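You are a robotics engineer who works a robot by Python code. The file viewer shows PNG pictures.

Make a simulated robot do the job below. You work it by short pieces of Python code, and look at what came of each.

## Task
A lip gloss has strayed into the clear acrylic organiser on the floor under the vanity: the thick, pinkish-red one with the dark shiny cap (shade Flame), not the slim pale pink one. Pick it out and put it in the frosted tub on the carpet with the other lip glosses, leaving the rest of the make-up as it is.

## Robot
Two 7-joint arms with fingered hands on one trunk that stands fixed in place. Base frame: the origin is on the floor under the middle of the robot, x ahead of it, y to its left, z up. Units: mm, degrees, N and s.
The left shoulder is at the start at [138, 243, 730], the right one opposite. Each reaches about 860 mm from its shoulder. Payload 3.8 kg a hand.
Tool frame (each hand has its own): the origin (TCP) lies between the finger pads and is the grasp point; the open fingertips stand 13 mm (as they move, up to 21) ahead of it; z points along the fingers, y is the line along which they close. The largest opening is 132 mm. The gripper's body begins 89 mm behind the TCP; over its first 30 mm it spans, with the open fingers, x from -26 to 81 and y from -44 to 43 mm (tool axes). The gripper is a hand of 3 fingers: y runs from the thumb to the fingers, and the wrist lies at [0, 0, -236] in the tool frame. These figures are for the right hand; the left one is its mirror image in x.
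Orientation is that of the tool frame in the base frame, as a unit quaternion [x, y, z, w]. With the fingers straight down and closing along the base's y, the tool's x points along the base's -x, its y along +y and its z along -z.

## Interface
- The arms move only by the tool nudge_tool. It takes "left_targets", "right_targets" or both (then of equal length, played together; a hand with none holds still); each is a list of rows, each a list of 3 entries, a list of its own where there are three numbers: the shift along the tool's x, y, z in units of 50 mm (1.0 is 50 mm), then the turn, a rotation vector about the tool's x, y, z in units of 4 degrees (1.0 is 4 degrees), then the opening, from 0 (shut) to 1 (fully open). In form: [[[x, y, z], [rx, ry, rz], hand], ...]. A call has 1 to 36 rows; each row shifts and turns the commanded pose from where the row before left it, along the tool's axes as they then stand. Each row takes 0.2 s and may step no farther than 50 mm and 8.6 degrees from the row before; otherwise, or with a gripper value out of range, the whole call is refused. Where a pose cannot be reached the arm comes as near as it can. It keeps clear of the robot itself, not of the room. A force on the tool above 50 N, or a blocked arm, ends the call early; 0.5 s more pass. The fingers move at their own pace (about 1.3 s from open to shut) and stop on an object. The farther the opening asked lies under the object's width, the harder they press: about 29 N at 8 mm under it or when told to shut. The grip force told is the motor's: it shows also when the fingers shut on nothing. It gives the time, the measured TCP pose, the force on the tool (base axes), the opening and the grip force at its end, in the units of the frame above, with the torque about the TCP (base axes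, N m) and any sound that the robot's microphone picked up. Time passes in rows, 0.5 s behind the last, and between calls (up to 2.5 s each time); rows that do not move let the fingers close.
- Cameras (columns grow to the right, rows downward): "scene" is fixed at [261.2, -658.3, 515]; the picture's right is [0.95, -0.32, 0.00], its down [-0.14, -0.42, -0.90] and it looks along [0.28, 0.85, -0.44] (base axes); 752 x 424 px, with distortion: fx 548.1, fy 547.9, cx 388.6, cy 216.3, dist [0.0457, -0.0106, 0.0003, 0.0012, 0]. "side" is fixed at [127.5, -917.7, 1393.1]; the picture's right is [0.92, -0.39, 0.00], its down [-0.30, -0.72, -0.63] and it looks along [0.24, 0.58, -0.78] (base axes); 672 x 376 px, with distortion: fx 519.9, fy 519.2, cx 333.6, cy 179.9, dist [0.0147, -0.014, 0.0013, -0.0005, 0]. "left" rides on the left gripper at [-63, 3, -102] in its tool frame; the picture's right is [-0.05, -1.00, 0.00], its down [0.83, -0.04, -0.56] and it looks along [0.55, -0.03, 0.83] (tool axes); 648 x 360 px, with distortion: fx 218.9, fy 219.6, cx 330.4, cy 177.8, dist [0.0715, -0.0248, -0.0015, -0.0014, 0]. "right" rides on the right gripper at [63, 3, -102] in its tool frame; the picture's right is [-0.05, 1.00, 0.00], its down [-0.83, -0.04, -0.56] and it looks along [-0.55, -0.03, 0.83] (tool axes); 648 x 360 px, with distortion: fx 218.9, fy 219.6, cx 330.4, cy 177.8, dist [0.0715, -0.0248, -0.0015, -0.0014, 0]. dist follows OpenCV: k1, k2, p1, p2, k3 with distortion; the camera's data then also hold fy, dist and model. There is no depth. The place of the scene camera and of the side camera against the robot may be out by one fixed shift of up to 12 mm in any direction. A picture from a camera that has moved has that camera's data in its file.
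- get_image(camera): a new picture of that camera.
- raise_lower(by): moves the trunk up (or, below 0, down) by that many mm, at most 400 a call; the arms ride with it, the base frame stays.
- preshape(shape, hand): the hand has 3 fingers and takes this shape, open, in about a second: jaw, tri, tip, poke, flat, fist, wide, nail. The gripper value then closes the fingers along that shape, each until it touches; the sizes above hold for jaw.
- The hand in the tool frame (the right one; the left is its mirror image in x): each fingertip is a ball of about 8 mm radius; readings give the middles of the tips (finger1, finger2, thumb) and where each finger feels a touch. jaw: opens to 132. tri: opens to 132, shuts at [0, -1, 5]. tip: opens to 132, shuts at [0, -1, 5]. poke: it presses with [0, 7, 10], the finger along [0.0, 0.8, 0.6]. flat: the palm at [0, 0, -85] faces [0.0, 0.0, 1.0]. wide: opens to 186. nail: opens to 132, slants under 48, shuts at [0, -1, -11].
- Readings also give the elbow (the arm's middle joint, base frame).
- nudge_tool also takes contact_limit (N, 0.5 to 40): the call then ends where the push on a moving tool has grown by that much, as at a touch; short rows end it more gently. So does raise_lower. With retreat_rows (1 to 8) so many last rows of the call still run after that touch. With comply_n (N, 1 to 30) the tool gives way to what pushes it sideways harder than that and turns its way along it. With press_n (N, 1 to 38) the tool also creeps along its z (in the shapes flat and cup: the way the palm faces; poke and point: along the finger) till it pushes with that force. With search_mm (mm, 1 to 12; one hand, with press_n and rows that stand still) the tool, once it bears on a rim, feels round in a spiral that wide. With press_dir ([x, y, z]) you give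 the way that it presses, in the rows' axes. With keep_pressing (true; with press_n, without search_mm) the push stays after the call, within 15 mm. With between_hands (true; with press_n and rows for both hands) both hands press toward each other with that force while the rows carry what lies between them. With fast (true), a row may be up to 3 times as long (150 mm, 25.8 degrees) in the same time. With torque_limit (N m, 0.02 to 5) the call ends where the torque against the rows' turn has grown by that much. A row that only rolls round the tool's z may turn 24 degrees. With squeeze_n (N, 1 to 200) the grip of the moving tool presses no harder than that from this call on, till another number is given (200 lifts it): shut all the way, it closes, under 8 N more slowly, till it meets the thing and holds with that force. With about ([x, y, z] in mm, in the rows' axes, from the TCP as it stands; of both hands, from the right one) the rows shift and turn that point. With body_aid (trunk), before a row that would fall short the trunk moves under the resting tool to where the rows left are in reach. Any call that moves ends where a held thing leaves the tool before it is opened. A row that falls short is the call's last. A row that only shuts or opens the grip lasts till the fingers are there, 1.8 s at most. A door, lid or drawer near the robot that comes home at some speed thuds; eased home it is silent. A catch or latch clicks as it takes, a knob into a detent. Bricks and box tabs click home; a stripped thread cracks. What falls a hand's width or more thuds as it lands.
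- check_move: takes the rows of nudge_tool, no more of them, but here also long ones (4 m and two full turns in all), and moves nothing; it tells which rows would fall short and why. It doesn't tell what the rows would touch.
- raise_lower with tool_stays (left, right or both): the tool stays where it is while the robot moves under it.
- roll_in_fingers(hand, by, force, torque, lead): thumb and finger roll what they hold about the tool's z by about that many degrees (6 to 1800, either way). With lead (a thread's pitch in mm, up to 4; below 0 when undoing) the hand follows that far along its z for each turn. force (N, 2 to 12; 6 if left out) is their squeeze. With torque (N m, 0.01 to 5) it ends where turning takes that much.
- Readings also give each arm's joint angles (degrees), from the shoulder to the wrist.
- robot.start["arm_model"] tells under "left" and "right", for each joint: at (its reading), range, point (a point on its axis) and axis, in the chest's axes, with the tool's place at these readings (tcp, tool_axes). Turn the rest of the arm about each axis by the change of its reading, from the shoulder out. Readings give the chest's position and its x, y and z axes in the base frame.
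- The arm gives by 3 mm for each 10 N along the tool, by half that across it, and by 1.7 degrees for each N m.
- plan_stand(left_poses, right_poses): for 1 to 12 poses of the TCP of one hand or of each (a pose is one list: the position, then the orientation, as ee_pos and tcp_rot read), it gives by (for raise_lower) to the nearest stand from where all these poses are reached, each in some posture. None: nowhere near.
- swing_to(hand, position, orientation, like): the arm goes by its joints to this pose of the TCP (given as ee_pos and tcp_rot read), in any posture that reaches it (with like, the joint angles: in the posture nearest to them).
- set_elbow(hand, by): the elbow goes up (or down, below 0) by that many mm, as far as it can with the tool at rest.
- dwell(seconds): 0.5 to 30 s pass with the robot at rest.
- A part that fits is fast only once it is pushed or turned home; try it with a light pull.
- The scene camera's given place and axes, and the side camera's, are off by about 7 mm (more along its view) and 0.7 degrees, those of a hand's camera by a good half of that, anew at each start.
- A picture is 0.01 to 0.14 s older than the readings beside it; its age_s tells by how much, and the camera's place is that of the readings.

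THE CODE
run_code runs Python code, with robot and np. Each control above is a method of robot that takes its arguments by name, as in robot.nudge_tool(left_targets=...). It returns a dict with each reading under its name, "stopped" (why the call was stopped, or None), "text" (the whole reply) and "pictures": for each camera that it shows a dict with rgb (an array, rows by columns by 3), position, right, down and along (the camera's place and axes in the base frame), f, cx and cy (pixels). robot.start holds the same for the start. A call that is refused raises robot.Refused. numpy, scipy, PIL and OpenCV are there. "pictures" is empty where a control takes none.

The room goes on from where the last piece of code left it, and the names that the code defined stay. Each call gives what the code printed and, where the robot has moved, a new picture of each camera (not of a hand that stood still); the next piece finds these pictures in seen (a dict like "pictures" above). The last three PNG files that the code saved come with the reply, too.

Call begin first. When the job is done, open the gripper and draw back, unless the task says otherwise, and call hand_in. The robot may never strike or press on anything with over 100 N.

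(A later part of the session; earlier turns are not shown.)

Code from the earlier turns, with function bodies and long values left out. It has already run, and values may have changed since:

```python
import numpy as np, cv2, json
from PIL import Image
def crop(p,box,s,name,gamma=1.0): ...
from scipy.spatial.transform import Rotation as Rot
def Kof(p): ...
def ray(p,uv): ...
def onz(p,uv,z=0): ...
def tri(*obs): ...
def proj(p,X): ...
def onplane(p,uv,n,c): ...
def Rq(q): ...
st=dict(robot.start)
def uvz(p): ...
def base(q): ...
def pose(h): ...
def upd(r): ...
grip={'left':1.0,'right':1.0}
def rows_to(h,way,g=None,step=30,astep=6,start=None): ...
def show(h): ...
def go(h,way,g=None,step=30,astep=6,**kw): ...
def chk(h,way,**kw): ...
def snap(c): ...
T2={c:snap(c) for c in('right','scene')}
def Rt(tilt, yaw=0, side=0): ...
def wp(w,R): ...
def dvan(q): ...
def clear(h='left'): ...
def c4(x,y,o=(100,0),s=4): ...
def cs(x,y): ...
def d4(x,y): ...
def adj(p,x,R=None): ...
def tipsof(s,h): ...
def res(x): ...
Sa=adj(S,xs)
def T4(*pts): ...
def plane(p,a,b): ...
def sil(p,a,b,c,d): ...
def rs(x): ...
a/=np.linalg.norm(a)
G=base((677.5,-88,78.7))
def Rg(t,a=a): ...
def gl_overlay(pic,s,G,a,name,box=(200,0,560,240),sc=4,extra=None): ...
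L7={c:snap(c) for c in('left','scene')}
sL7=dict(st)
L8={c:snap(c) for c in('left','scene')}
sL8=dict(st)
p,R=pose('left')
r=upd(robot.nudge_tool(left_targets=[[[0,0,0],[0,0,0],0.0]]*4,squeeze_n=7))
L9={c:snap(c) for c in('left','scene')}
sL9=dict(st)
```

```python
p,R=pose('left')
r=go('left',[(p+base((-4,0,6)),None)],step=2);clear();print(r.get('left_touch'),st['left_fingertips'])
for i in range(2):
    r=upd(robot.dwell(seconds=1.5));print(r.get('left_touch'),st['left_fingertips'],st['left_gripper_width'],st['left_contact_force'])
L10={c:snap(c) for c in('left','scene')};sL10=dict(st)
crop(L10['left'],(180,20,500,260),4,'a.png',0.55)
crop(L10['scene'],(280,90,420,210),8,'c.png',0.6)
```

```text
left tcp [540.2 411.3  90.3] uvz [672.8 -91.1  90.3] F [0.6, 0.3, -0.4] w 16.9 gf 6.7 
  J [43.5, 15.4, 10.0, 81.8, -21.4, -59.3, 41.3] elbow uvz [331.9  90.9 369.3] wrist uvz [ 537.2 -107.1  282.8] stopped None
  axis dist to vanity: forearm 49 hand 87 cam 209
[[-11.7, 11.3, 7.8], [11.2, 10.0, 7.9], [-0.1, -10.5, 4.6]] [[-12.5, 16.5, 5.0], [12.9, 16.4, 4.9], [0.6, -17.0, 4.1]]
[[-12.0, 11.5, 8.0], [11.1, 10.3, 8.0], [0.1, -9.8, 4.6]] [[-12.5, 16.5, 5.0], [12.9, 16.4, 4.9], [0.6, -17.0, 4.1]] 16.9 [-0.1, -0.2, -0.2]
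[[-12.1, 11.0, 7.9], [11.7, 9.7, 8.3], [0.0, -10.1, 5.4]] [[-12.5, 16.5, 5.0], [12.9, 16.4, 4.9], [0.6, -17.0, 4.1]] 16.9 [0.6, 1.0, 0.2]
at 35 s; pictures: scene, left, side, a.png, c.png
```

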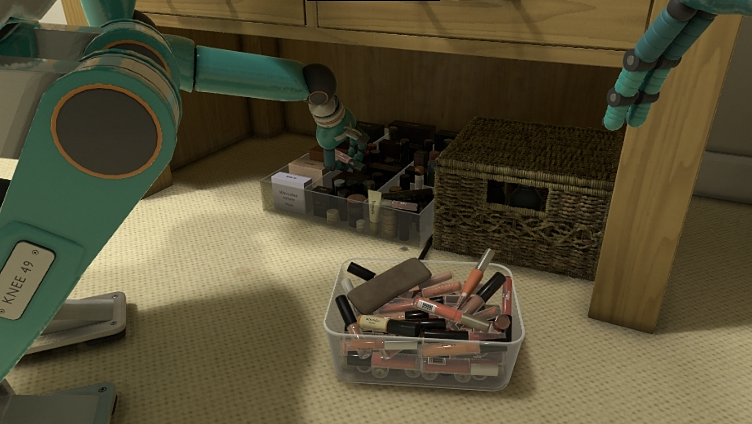

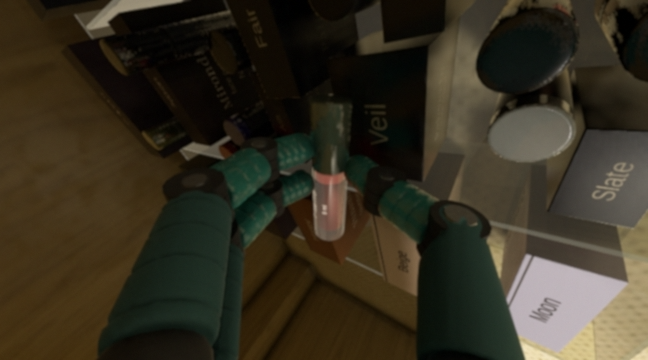

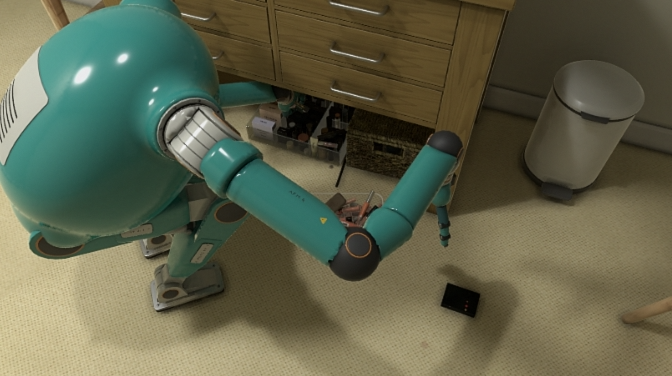

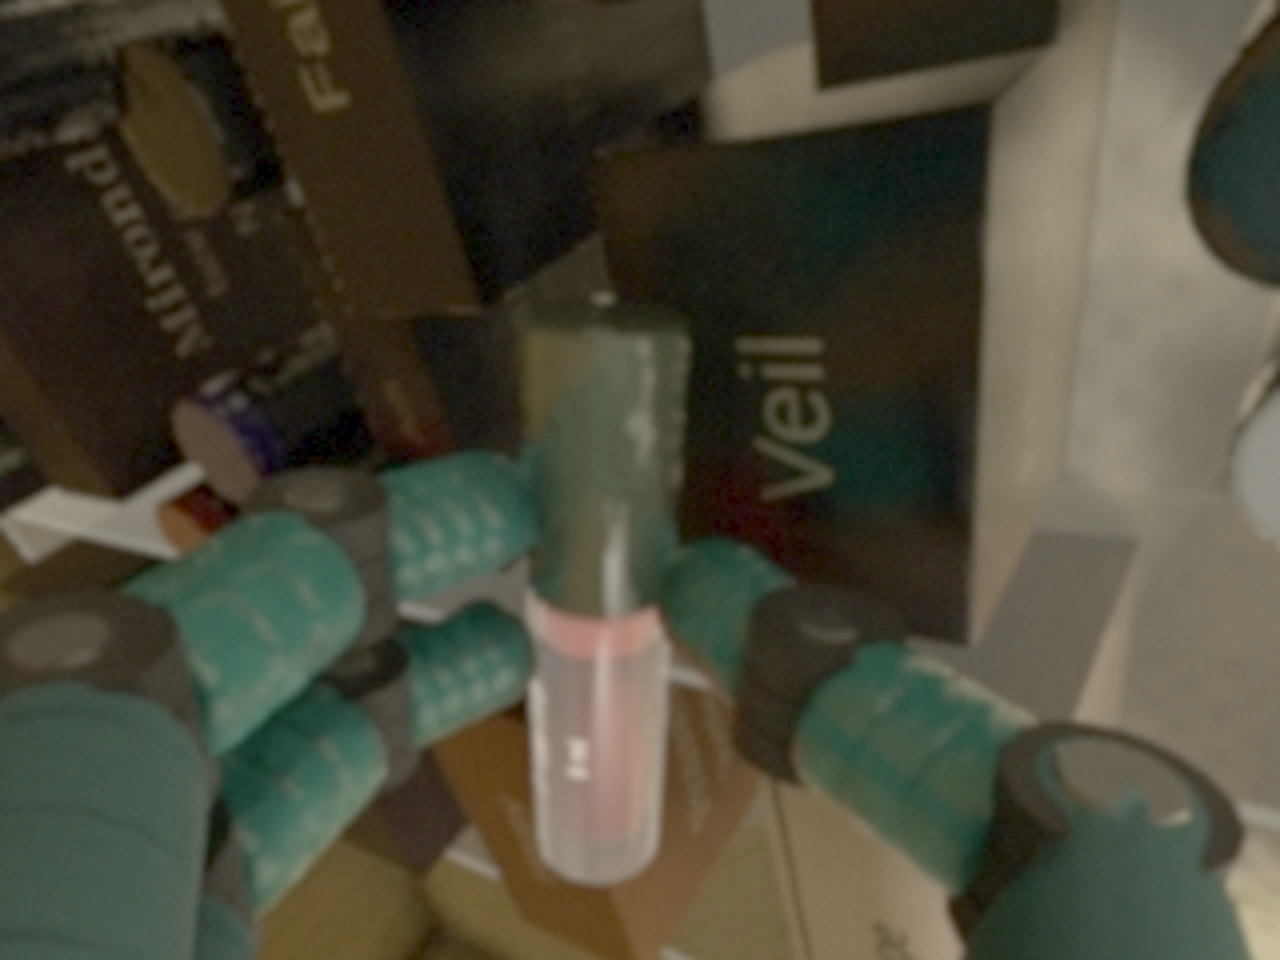

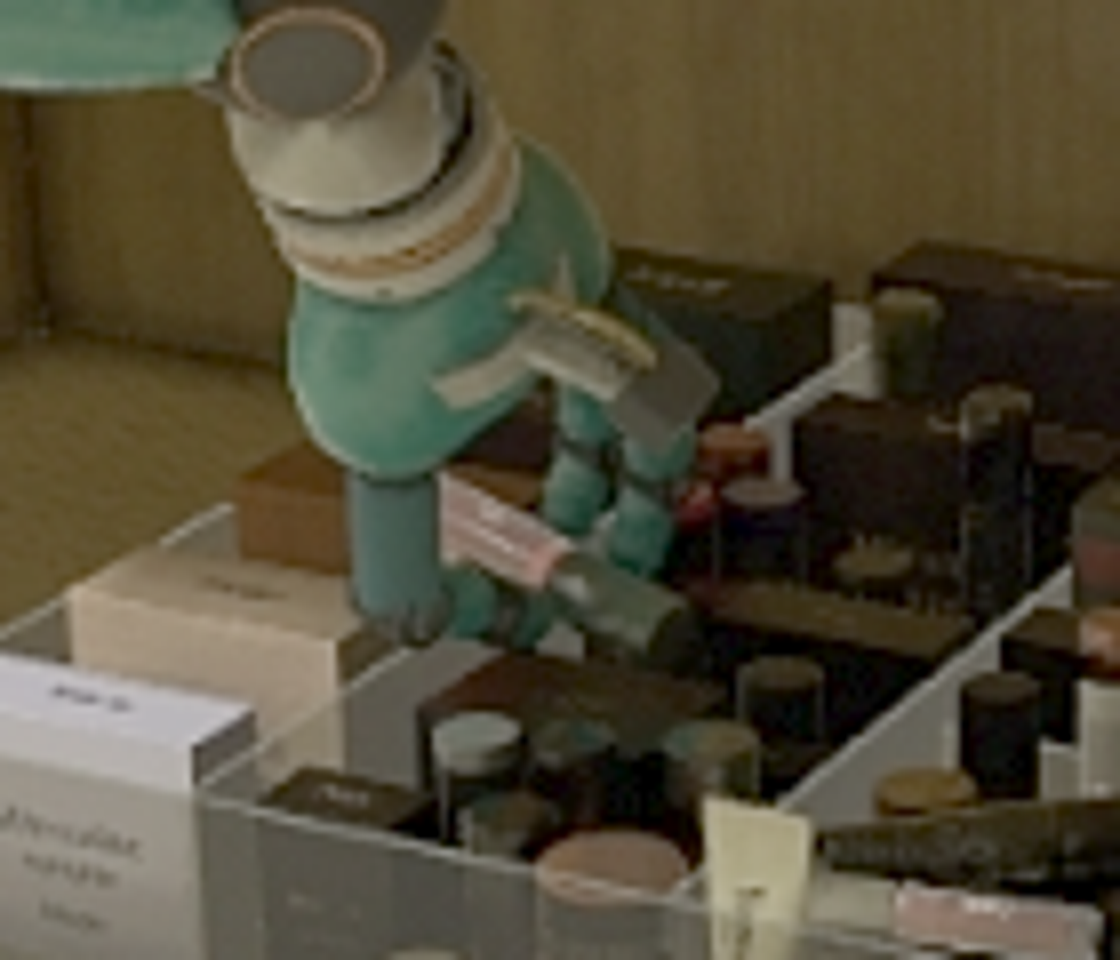

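```python
r=go('left',[(base((655,-90,110)),Rg(39)),(base((638,-91,132)),Rg(47))],step=6,astep=2);clear();print(r.get('left_touch'))
r=go('left',[(base((600,-105,158)),Rg(53)),(base((530,-140,175)),Rg(48))],step=12,astep=3);clear();print(r.get('left_touch'))
L11={c:snap(c) for c in('left','scene')};sL11=dict(st)
crop(L11['left'],(180,20,500,260),4,'a.png',0.55)
```

```text
left tcp [516.1 385.2 130. ] uvz [637.3 -92.6 130. ] F [-0.3, 0.3, 0.2] w 16.5 gf 7.3 
  J [33.2, 9.6, 6.0, 94.2, -39.1, -52.4, 50.2] elbow uvz [271.5 124.7 373.2] wrist uvz [460.5 -90.8 286.3] stopped None
  axis dist to vanity: forearm 74 hand 84 cam 185
[[-12.7, 9.3, 7.6], [11.6, 9.0, 6.8], [-0.2, -11.1, 5.1]]
left tcp [472.9 277.2 176.7] uvz [ 530.4 -138.4  176.7] F [0.5, -0.4, 0.3] w 16.3 gf 7.6 
  J [26.9, -1.7, -5.7, 106.9, -53.5, -62.1, 51.8] elbow uvz [193.9 112.  383.3] wrist uvz [ 351.8 -136.7  330.9] stopped None
  axis dist to vanity: forearm 110 hand 97 cam 140
[[-11.9, 10.4, 7.0], [11.5, 8.6, 7.1], [-0.5, -11.0, 4.7]]
at 40 s; pictures: scene, left, side, a.png
```

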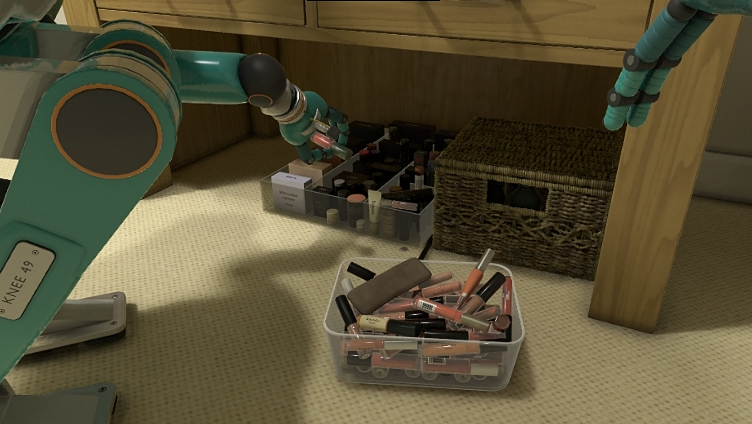

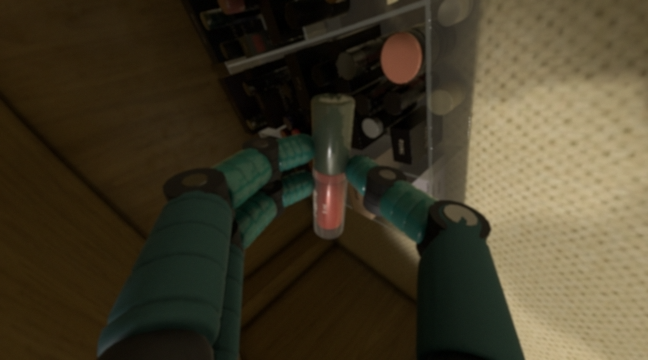

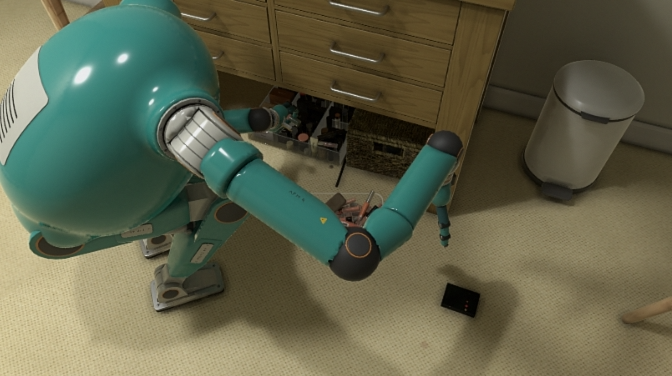

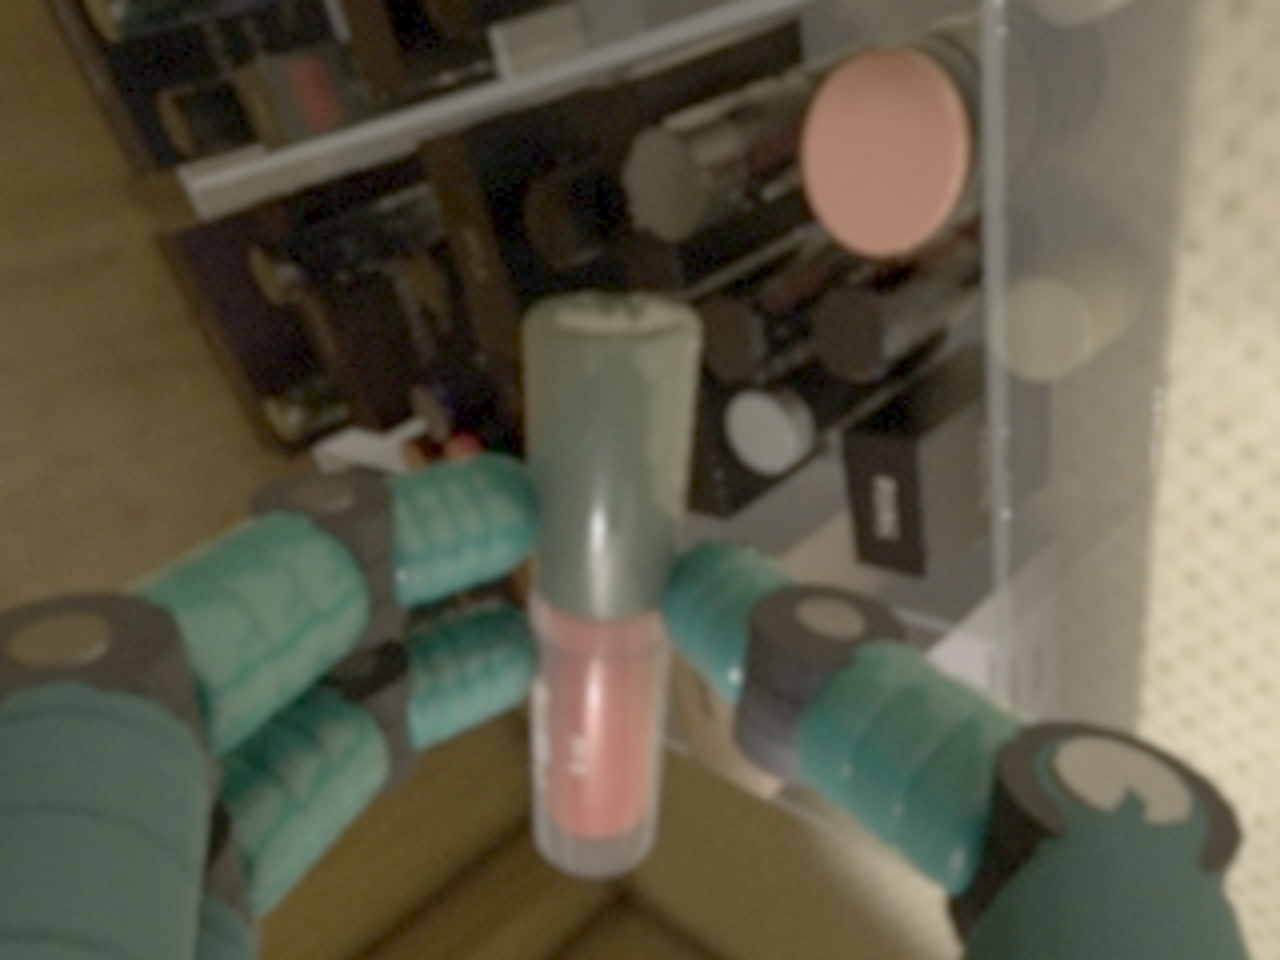

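```python
def t2(x,y): return c4(x,y,(200,0),4)
def s6(x,y): return c4(x,y,(310,230),6)
TF={'cream end':((540,332),(292,548)),'cream joint':((442,452),(470,570)),'cream capend':((362,555),(660,595)),
'bar end':((537,605),(620,432)),'bar joint':((405,730),(910,520)),'bar capend':((340,785),(1080,575)),
'peach joint':((537,535),(570,512)),'peach capend':((505,615),(712,505)),
'pink capend':((542,705),(800,418)),
'pal a':((600,365),(330,500)),'pal b':((715,312),(228,385)),'pal c':((738,710),(728,270)),'pal d':((850,700),(632,170)),
'salmon a':((682,650),(675,378)),'salmon b':((618,785),(903,332)),'orange top':((678,962),(1088,122)),'orange joint':((612,875),(1005,245)),
'black1':((730,262),(183,405)),'black1 joint':((562,283),(250,570)),'black2':((935,380),(238,220)),'white':((900,330),(215,305)),
'blk3 top':((530,930),(1148,272)),'blk3 joint':((490,820),(1022,408)),'brown':((285,845),(1155,548)),'nude end':((735,778),(848,268)),
'blkfront joint':((362,715),(950,632)),'front joint':((305,725),(1018,705)),'front2 joint':((398,405),(445,690)),
'blk long end':((432,660),(815,565))}
TX={}
for n,(u1,u2) in TF.items():
    x,e=tri((T2['right'],t2(*u1)),(Sa,s6(*u2)));TX[n]=x;print(n,x,e)
for zz in (95,100,105,110):
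    print(zz,[onz(T2['right'],t2(*q),zz)[:2] for q in[(460,105),(1040,350),(670,940),(248,830)]],[onz(Sa,s6(*q),zz)[:2] for q in[(100,600),(215,180),(1180,218),(1265,660)]])
def ortho(p,z,x0=330,x1=670,y0=-270,y1=40,s=3.5,gam=0.8):
    xs_,ys_=np.meshgrid(np.arange(x0,x1,1/s),np.arange(y1,y0,-1/s))
    uv=proj(p,np.stack([xs_.ravel(),ys_.ravel(),np.full(xs_.size,z)],1)).reshape(*xs_.shape,2).astype(np.float32)
    im=cv2.remap((255*(p['rgb']/255.)**gam).astype(np.uint8),uv[...,0],uv[...,1],cv2.INTER_CUBIC)
    f=lambda X:(int((X[0]-x0)*s),int((y1-X[1])*s))
    for x in range(350,x1,50): cv2.putText(im,str(x),f((x,y0+3)),0,.5,(0,0,255),1);cv2.line(im,f((x,y0)),f((x,y0+10)),(0,0,255),1)
    for y in range(-250,y1,50): cv2.putText(im,str(y),f((x0,y)),0,.5,(0,0,255),1);cv2.line(im,f((x0,y)),f((x0+15,y)),(0,0,255),1)
    return im,f
im,f=ortho(T2['right'],80)
for n,x in TX.items():
    cv2.circle(im,f(x),4,(0,255,0),-1);cv2.putText(im,'%.0f'%x[2],f(x+[2,0,0]),0,.6,(0,255,255),2)
Image.fromarray(im).save('a.png')
```

```text
cream end [ 407.1 -106.2   75. ] [1.3, 1.3]
cream joint [ 436.6 -135.6   82.7] [2.2, 2.2]
cream capend [ 466.7 -162.5   87.5] [4.0, 4.0]
bar end [ 481.2 -110.2   90.2] [1.1, 1.1]
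bar joint [ 527.8 -157.2   88.4] [1.6, 1.6]
bar capend [ 552.8 -183.9   86.8] [2.5, 2.5]
peach joint [ 468.5 -109.4   70.4] [2.8, 2.8]
peach capend [ 496.3 -121.3   73. ] [3.9, 3.9]
pink capend [ 523.8 -110.1   83.2] [1.9, 1.9]
pal a [418.8 -89.8  72.4] [3.1, 3.1]
pal b [404.  -61.6  88. ] [2.8, 2.8]
pal c [535.3 -40.8  76.2] [3.0, 3.0]
pal d [523.9  -7.6  88.3] [2.1, 2.1]
salmon a [515.5 -59.7  63. ] [1.2, 1.2]
salmon b [562.4 -83.3  80.3] [1.9, 1.9]
orange top [618.5 -63.7 115.2] [1.8, 1.8]
orange joint [585.6 -87.2 102.2] [1.4, 1.4]
black1 [394.  -57.8  82.4] [3.1, 3.1]
black1 joint [398.1 -99.8  66.4] [2.5, 2.5]
black2 [422.5  -4.7  93.6] [2.6, 2.6]
white [414.6  -8.4  73.4] [3.1, 3.1]
blk3 top [ 604.6 -118.   109.6] [1.5, 1.5]
blk3 joint [ 568.  -130.9   89.9] [1.5, 1.5]
brown [ 560.3 -200.9  106. ] [0.4, 0.4]
nude end [570.5 -37.4  68.1] [1.6, 1.6]
blkfront joint [ 530.3 -174.8   72.6] [0.6, 0.6]
front joint [ 535.  -196.8   69.9] [0.4, 0.4]
front2 joint [ 427.1 -149.    64.7] [1.6, 1.6]
blk long end [ 510.5 -147.4   73.3] [2.4, 2.4]
95 [array([ 355.9, -121.9]), array([414. ,  19.1]), array([626.7, -63.9]), array([ 561.7, -216.9])] [array([ 360.7, -134.3]), array([424.3,  13.1]), array([637.9, -78.8]), array([ 571.6, -225.9])]
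100 [array([ 355.9, -121.6]), array([412.8,  16.4]), array([621.1, -64.8]), array([ 557.4, -214.6])] [array([ 359.5, -140.5]), array([422.3,   5.1]), array([633.4, -85.6]), array([ 567.9, -231. ])]
105 [array([ 356. , -121.4]), array([411.6,  13.8]), array([615.4, -65.7]), array([ 553.1, -212.3])] [array([ 358.3, -146.6]), array([420.3,  -2.8]), array([629. , -92.4]), array([ 564.2, -236.1])]
110 [array([ 356. , -121.1]), array([410.4,  11.1]), array([609.8, -66.7]), array([ 548.8, -210. ])] [array([ 357.1, -152.8]), array([418.4, -10.7]), array([624.5, -99.3]), array([ 560.5, -241.2])]
at 40 s; pictures: a.png
```

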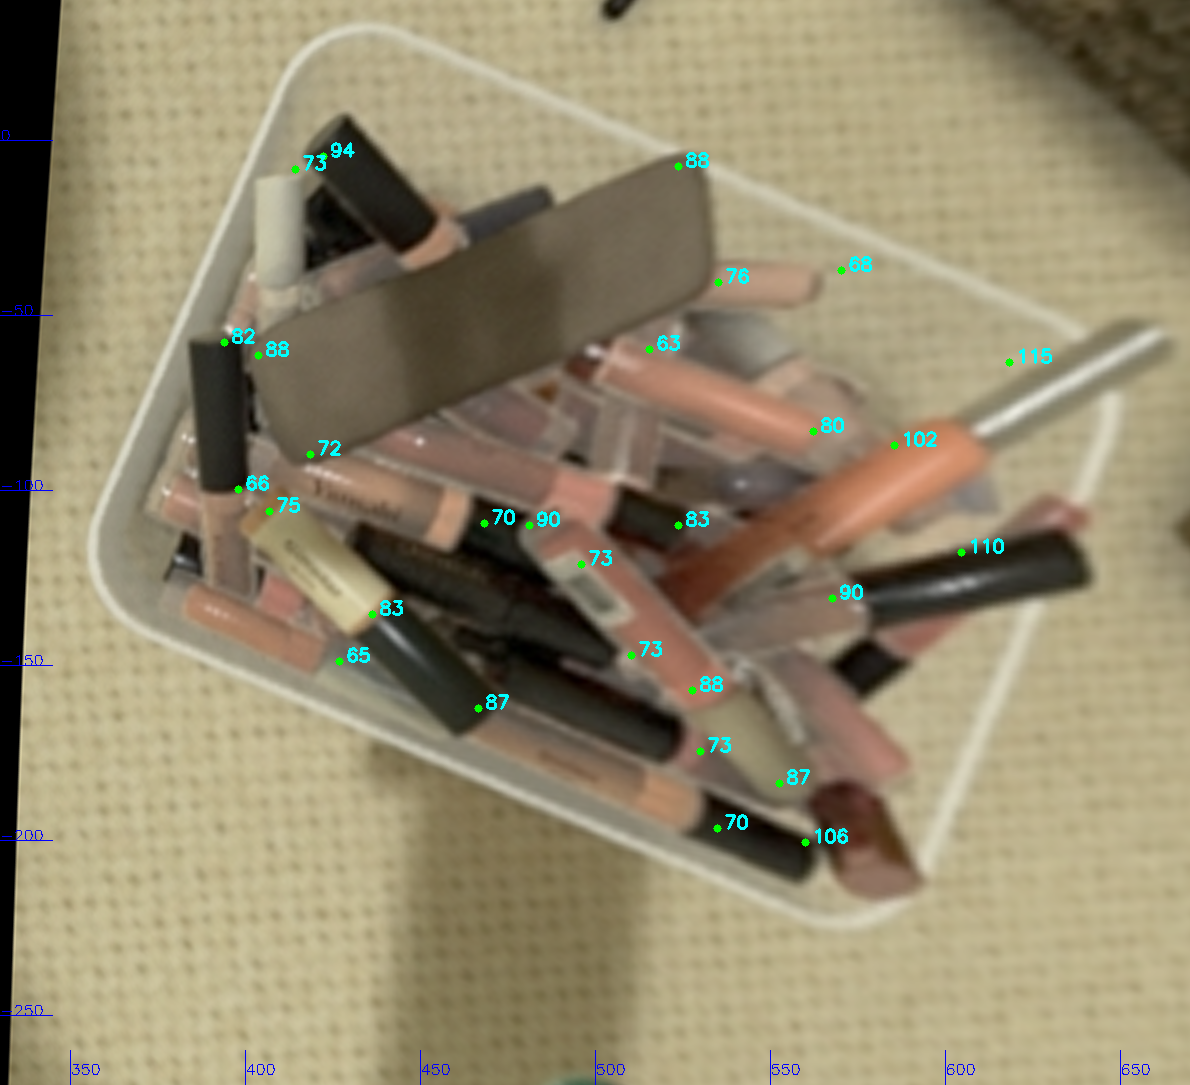

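```python
Rd=np.array([[-1,0,0],[0,1,0],[0,0,-1.]])
Rv=Rot.from_euler('y',14,degrees=True).as_matrix()@Rd
print(Rv[:,2])
chk('right',[((520,-220,280),Rv),((490,-135,175),Rv),((490,-55,175),Rv)])
TV=[]
r=go('right',[((520,-220,290),Rv),((490,-135,178),Rv)],step=25);clear('right')
TV.append((snap('right'),dict(st)))
for q in[(490,-95,178),(490,-55,178)]:
    r=go('right',[(q,Rv)],step=15);clear('right');TV.append((snap('right'),dict(st)))
for i,(p,s) in enumerate(TV):
    im,f=ortho(p,72);Image.fromarray(im).save('abc'[i]+'.png')
r=upd(robot.dwell(seconds=0.5));print(r.get('left_touch'))
```

```text
[-0.2  0.  -1. ]
every row is in reach
right fingertips at the last pose, as now bent (base frame): [[477.0, 19.0, 173.0], [501.0, 19.0, 167.0], [489.0, -130.0, 171.0]]
right tcp [ 489.2 -135.7  176.6] uvz [ 250.  -441.9  176.6] F [-0.5, -0.8, -0.2] w 131.7 gf 0.2 
  J [77.2, 42.2, -49.2, 89.0, 56.9, -91.3, -35.4] elbow uvz [   0.2 -513.4  464.7] wrist uvz [ 291.4 -481.9  405.5] stopped None
  axis dist to vanity: forearm 164 hand 164 cam 179
right tcp [490.5 -92.9 178. ] uvz [ 281.1 -412.5  178. ] F [-0.6, 0.0, 0.3] w 131.7 gf 0.1 
  J [79.7, 36.9, -50.5, 86.4, 55.4, -92.2, -32.9] elbow uvz [  25.2 -495.9  456.3] wrist uvz [ 319.9 -453.2  407.2] stopped None
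  axis dist to vanity: forearm 135 hand 135 cam 155
right tcp [491.6 -55.5 178.7] uvz [ 308.4 -386.9  178.7] F [0.0, 0.1, -0.2] w 131.7 gf 0.0 
  J [82.3, 31.4, -51.9, 82.3, 54.1, -93.0, -30.8] elbow uvz [  56.6 -479.3  453. ] wrist uvz [ 349.8 -426.3  407.7] stopped None
  axis dist to vanity: forearm 105 hand 105 cam 136
[[-12.4, 10.1, 7.7], [10.1, 9.6, 6.4], [-0.1, -11.0, 5.6]]
at 46 s; pictures: scene, right, side, a.png, b.png, c.png
```

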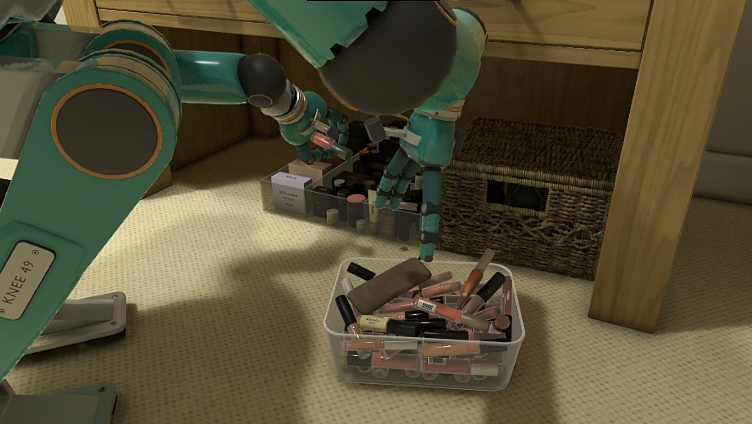

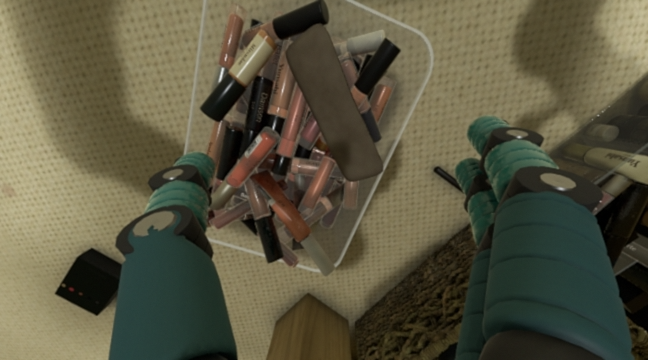

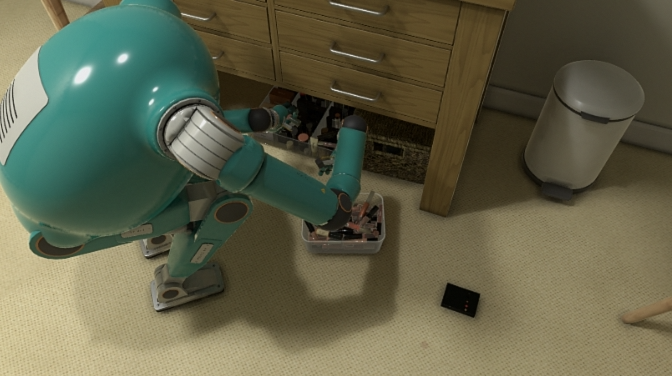

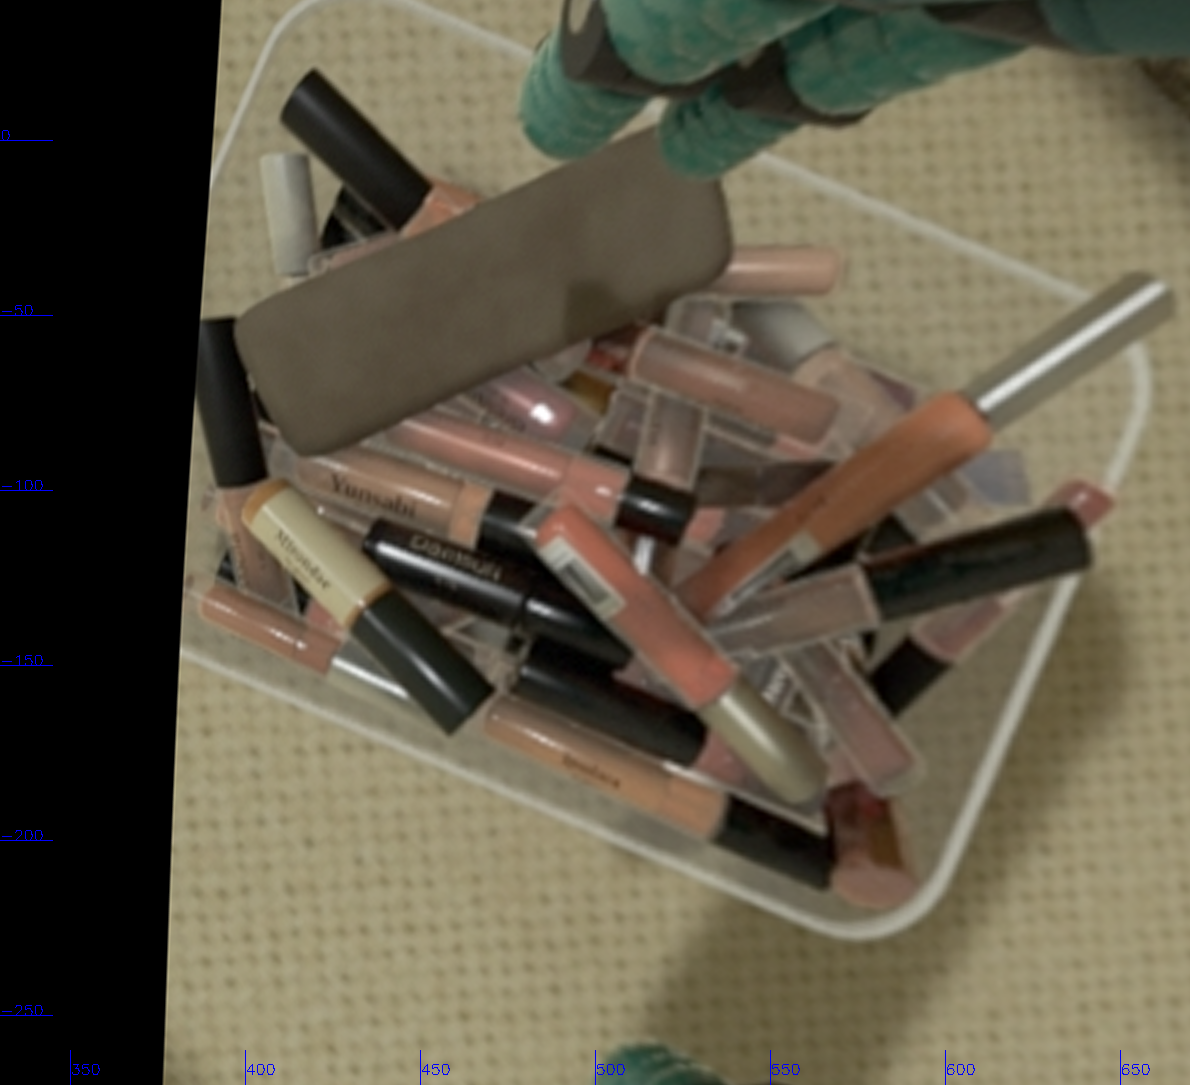

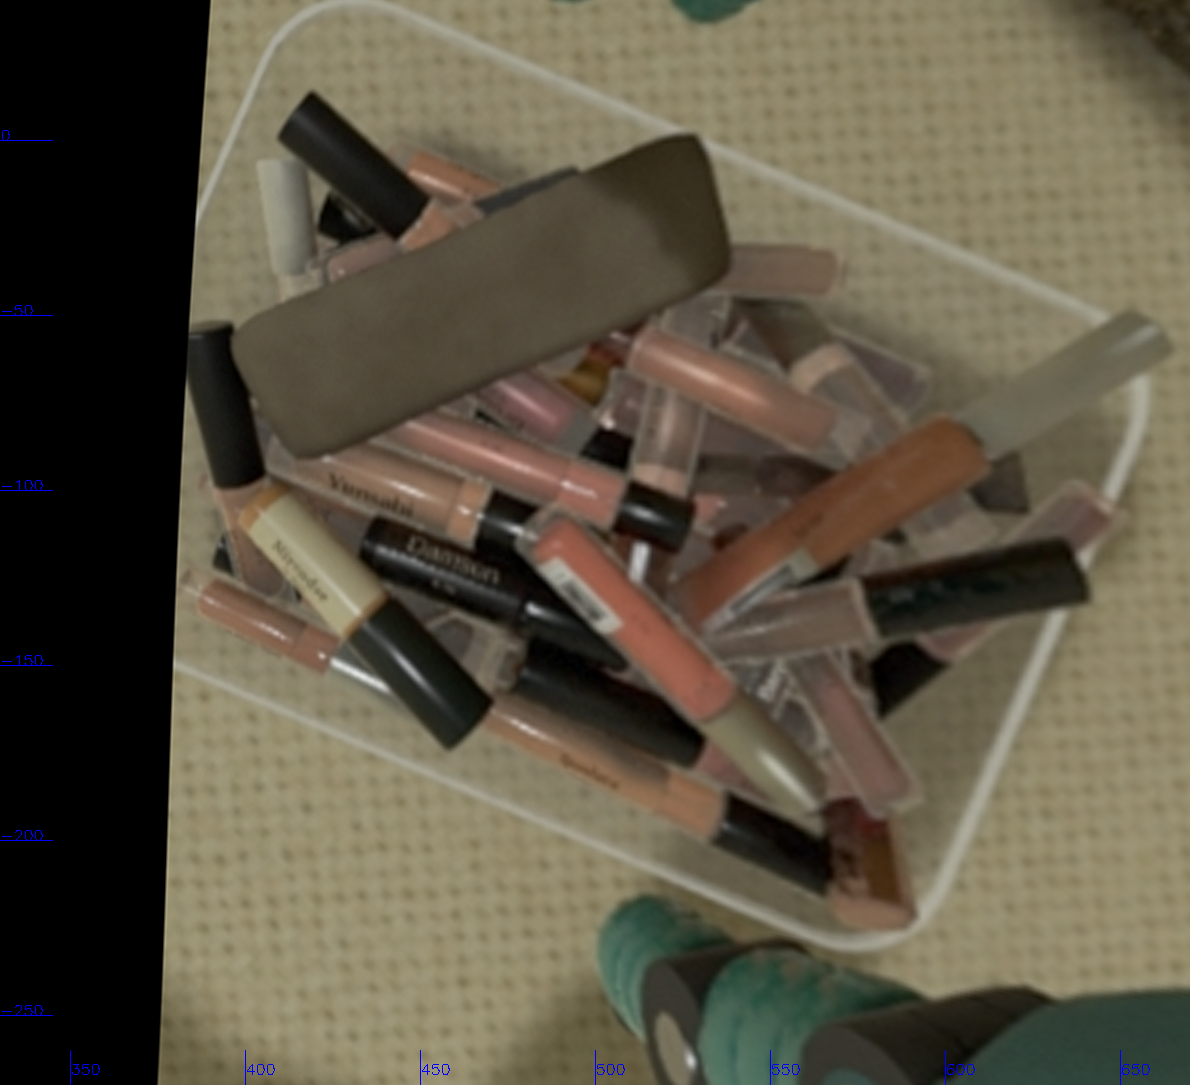

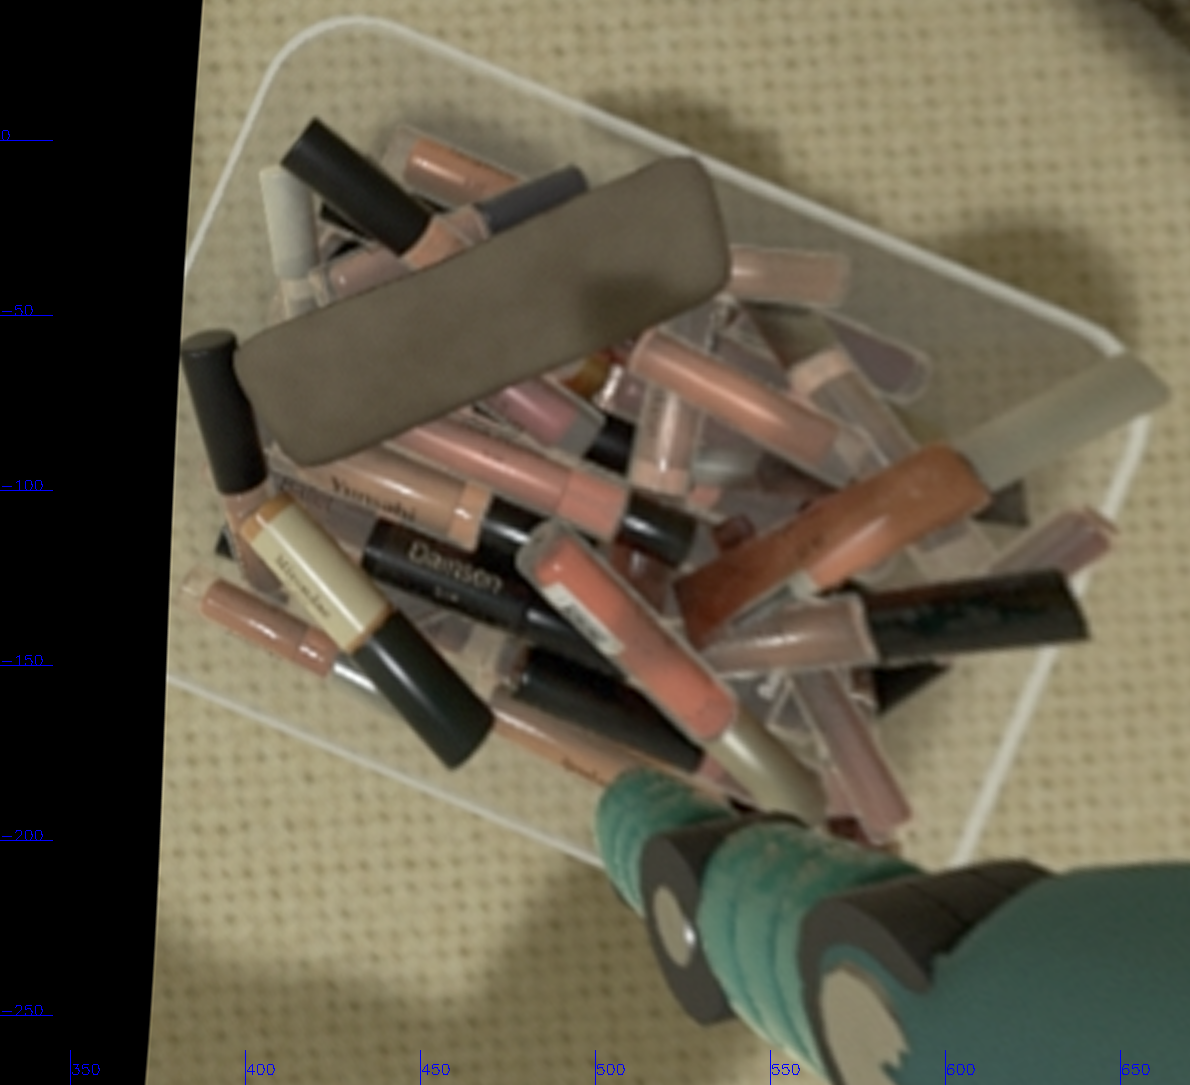

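```python
r=go('right',[((500,-130,230),Rv),((520,-220,300),Rv),((600,-380,400),Rd)],step=25)
s_=2.0;x0,x1,y0,y1=370,640,-220,20
xs_,ys_=np.meshgrid(np.arange(x0,x1,1/s_),np.arange(y1,y0,-1/s_))
def samp(p,z):
    uv=proj(p,np.stack([xs_.ravel(),ys_.ravel(),np.broadcast_to(z,xs_.shape).ravel()],1)).reshape(*xs_.shape,2).astype(np.float32)
    return cv2.remap(p['rgb'].astype(np.float32),uv[...,0],uv[...,1],cv2.INTER_LINEAR)
zs=np.arange(30,122,2.);C=[]
for z in zs:
    I=[np.log(samp(p,z)+20) for p,_ in TV]
    I=[i-0.8*cv2.GaussianBlur(i,(0,0),12) for i in I]
    c=np.minimum(np.abs(I[0]-I[1]).sum(2),.5)+np.minimum(np.abs(I[1]-I[2]).sum(2),.5)+.5*np.minimum(np.abs(I[0]-I[2]).sum(2),.5)
    C.append(cv2.GaussianBlur(c,(0,0),7))
H=zs[np.argmin(np.array(C),0)].astype(np.float32);H=cv2.medianBlur(H,5)
tex=(255*(samp(TV[1][0],H)/255)**.75).astype(np.uint8);tex=cv2.resize(tex,None,fx=2.5,fy=2.5,interpolation=cv2.INTER_CUBIC)
for x in range(380,640,10):
    for y in range(-210,20,10):
        h=H[int((y1-y)*s_),int((x-x0)*s_)]
        cv2.putText(tex,'%d'%h,(int((x-x0)*5)-10,int((y1-y)*5)+5),0,.5,(0,255,255) if (x%50 or y%50) else (255,255,0),1,cv2.LINE_AA)
Image.fromarray(tex).save('a.png')
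Image.fromarray(cv2.resize(cv2.applyColorMap(np.clip((H-45)*4.2,0,255).astype(np.uint8),cv2.COLORMAP_TURBO)[...,::-1],None,fx=2.5,fy=2.5)).save('b.png')
```

```text
right tcp [ 597.8 -383.   399.1] uvz [ 151.9 -693.5  399.1] F [-1.0, -0.3, -0.7] w 131.7 gf 0.1 
  J [75.0, 79.5, -22.9, 96.5, 77.4, -94.8, -59.5] elbow uvz [-129.8 -591.   617.9] wrist uvz [ 151.2 -694.9  635.1] stopped None
at 50 s; pictures: scene, right, side, a.png, b.png
```

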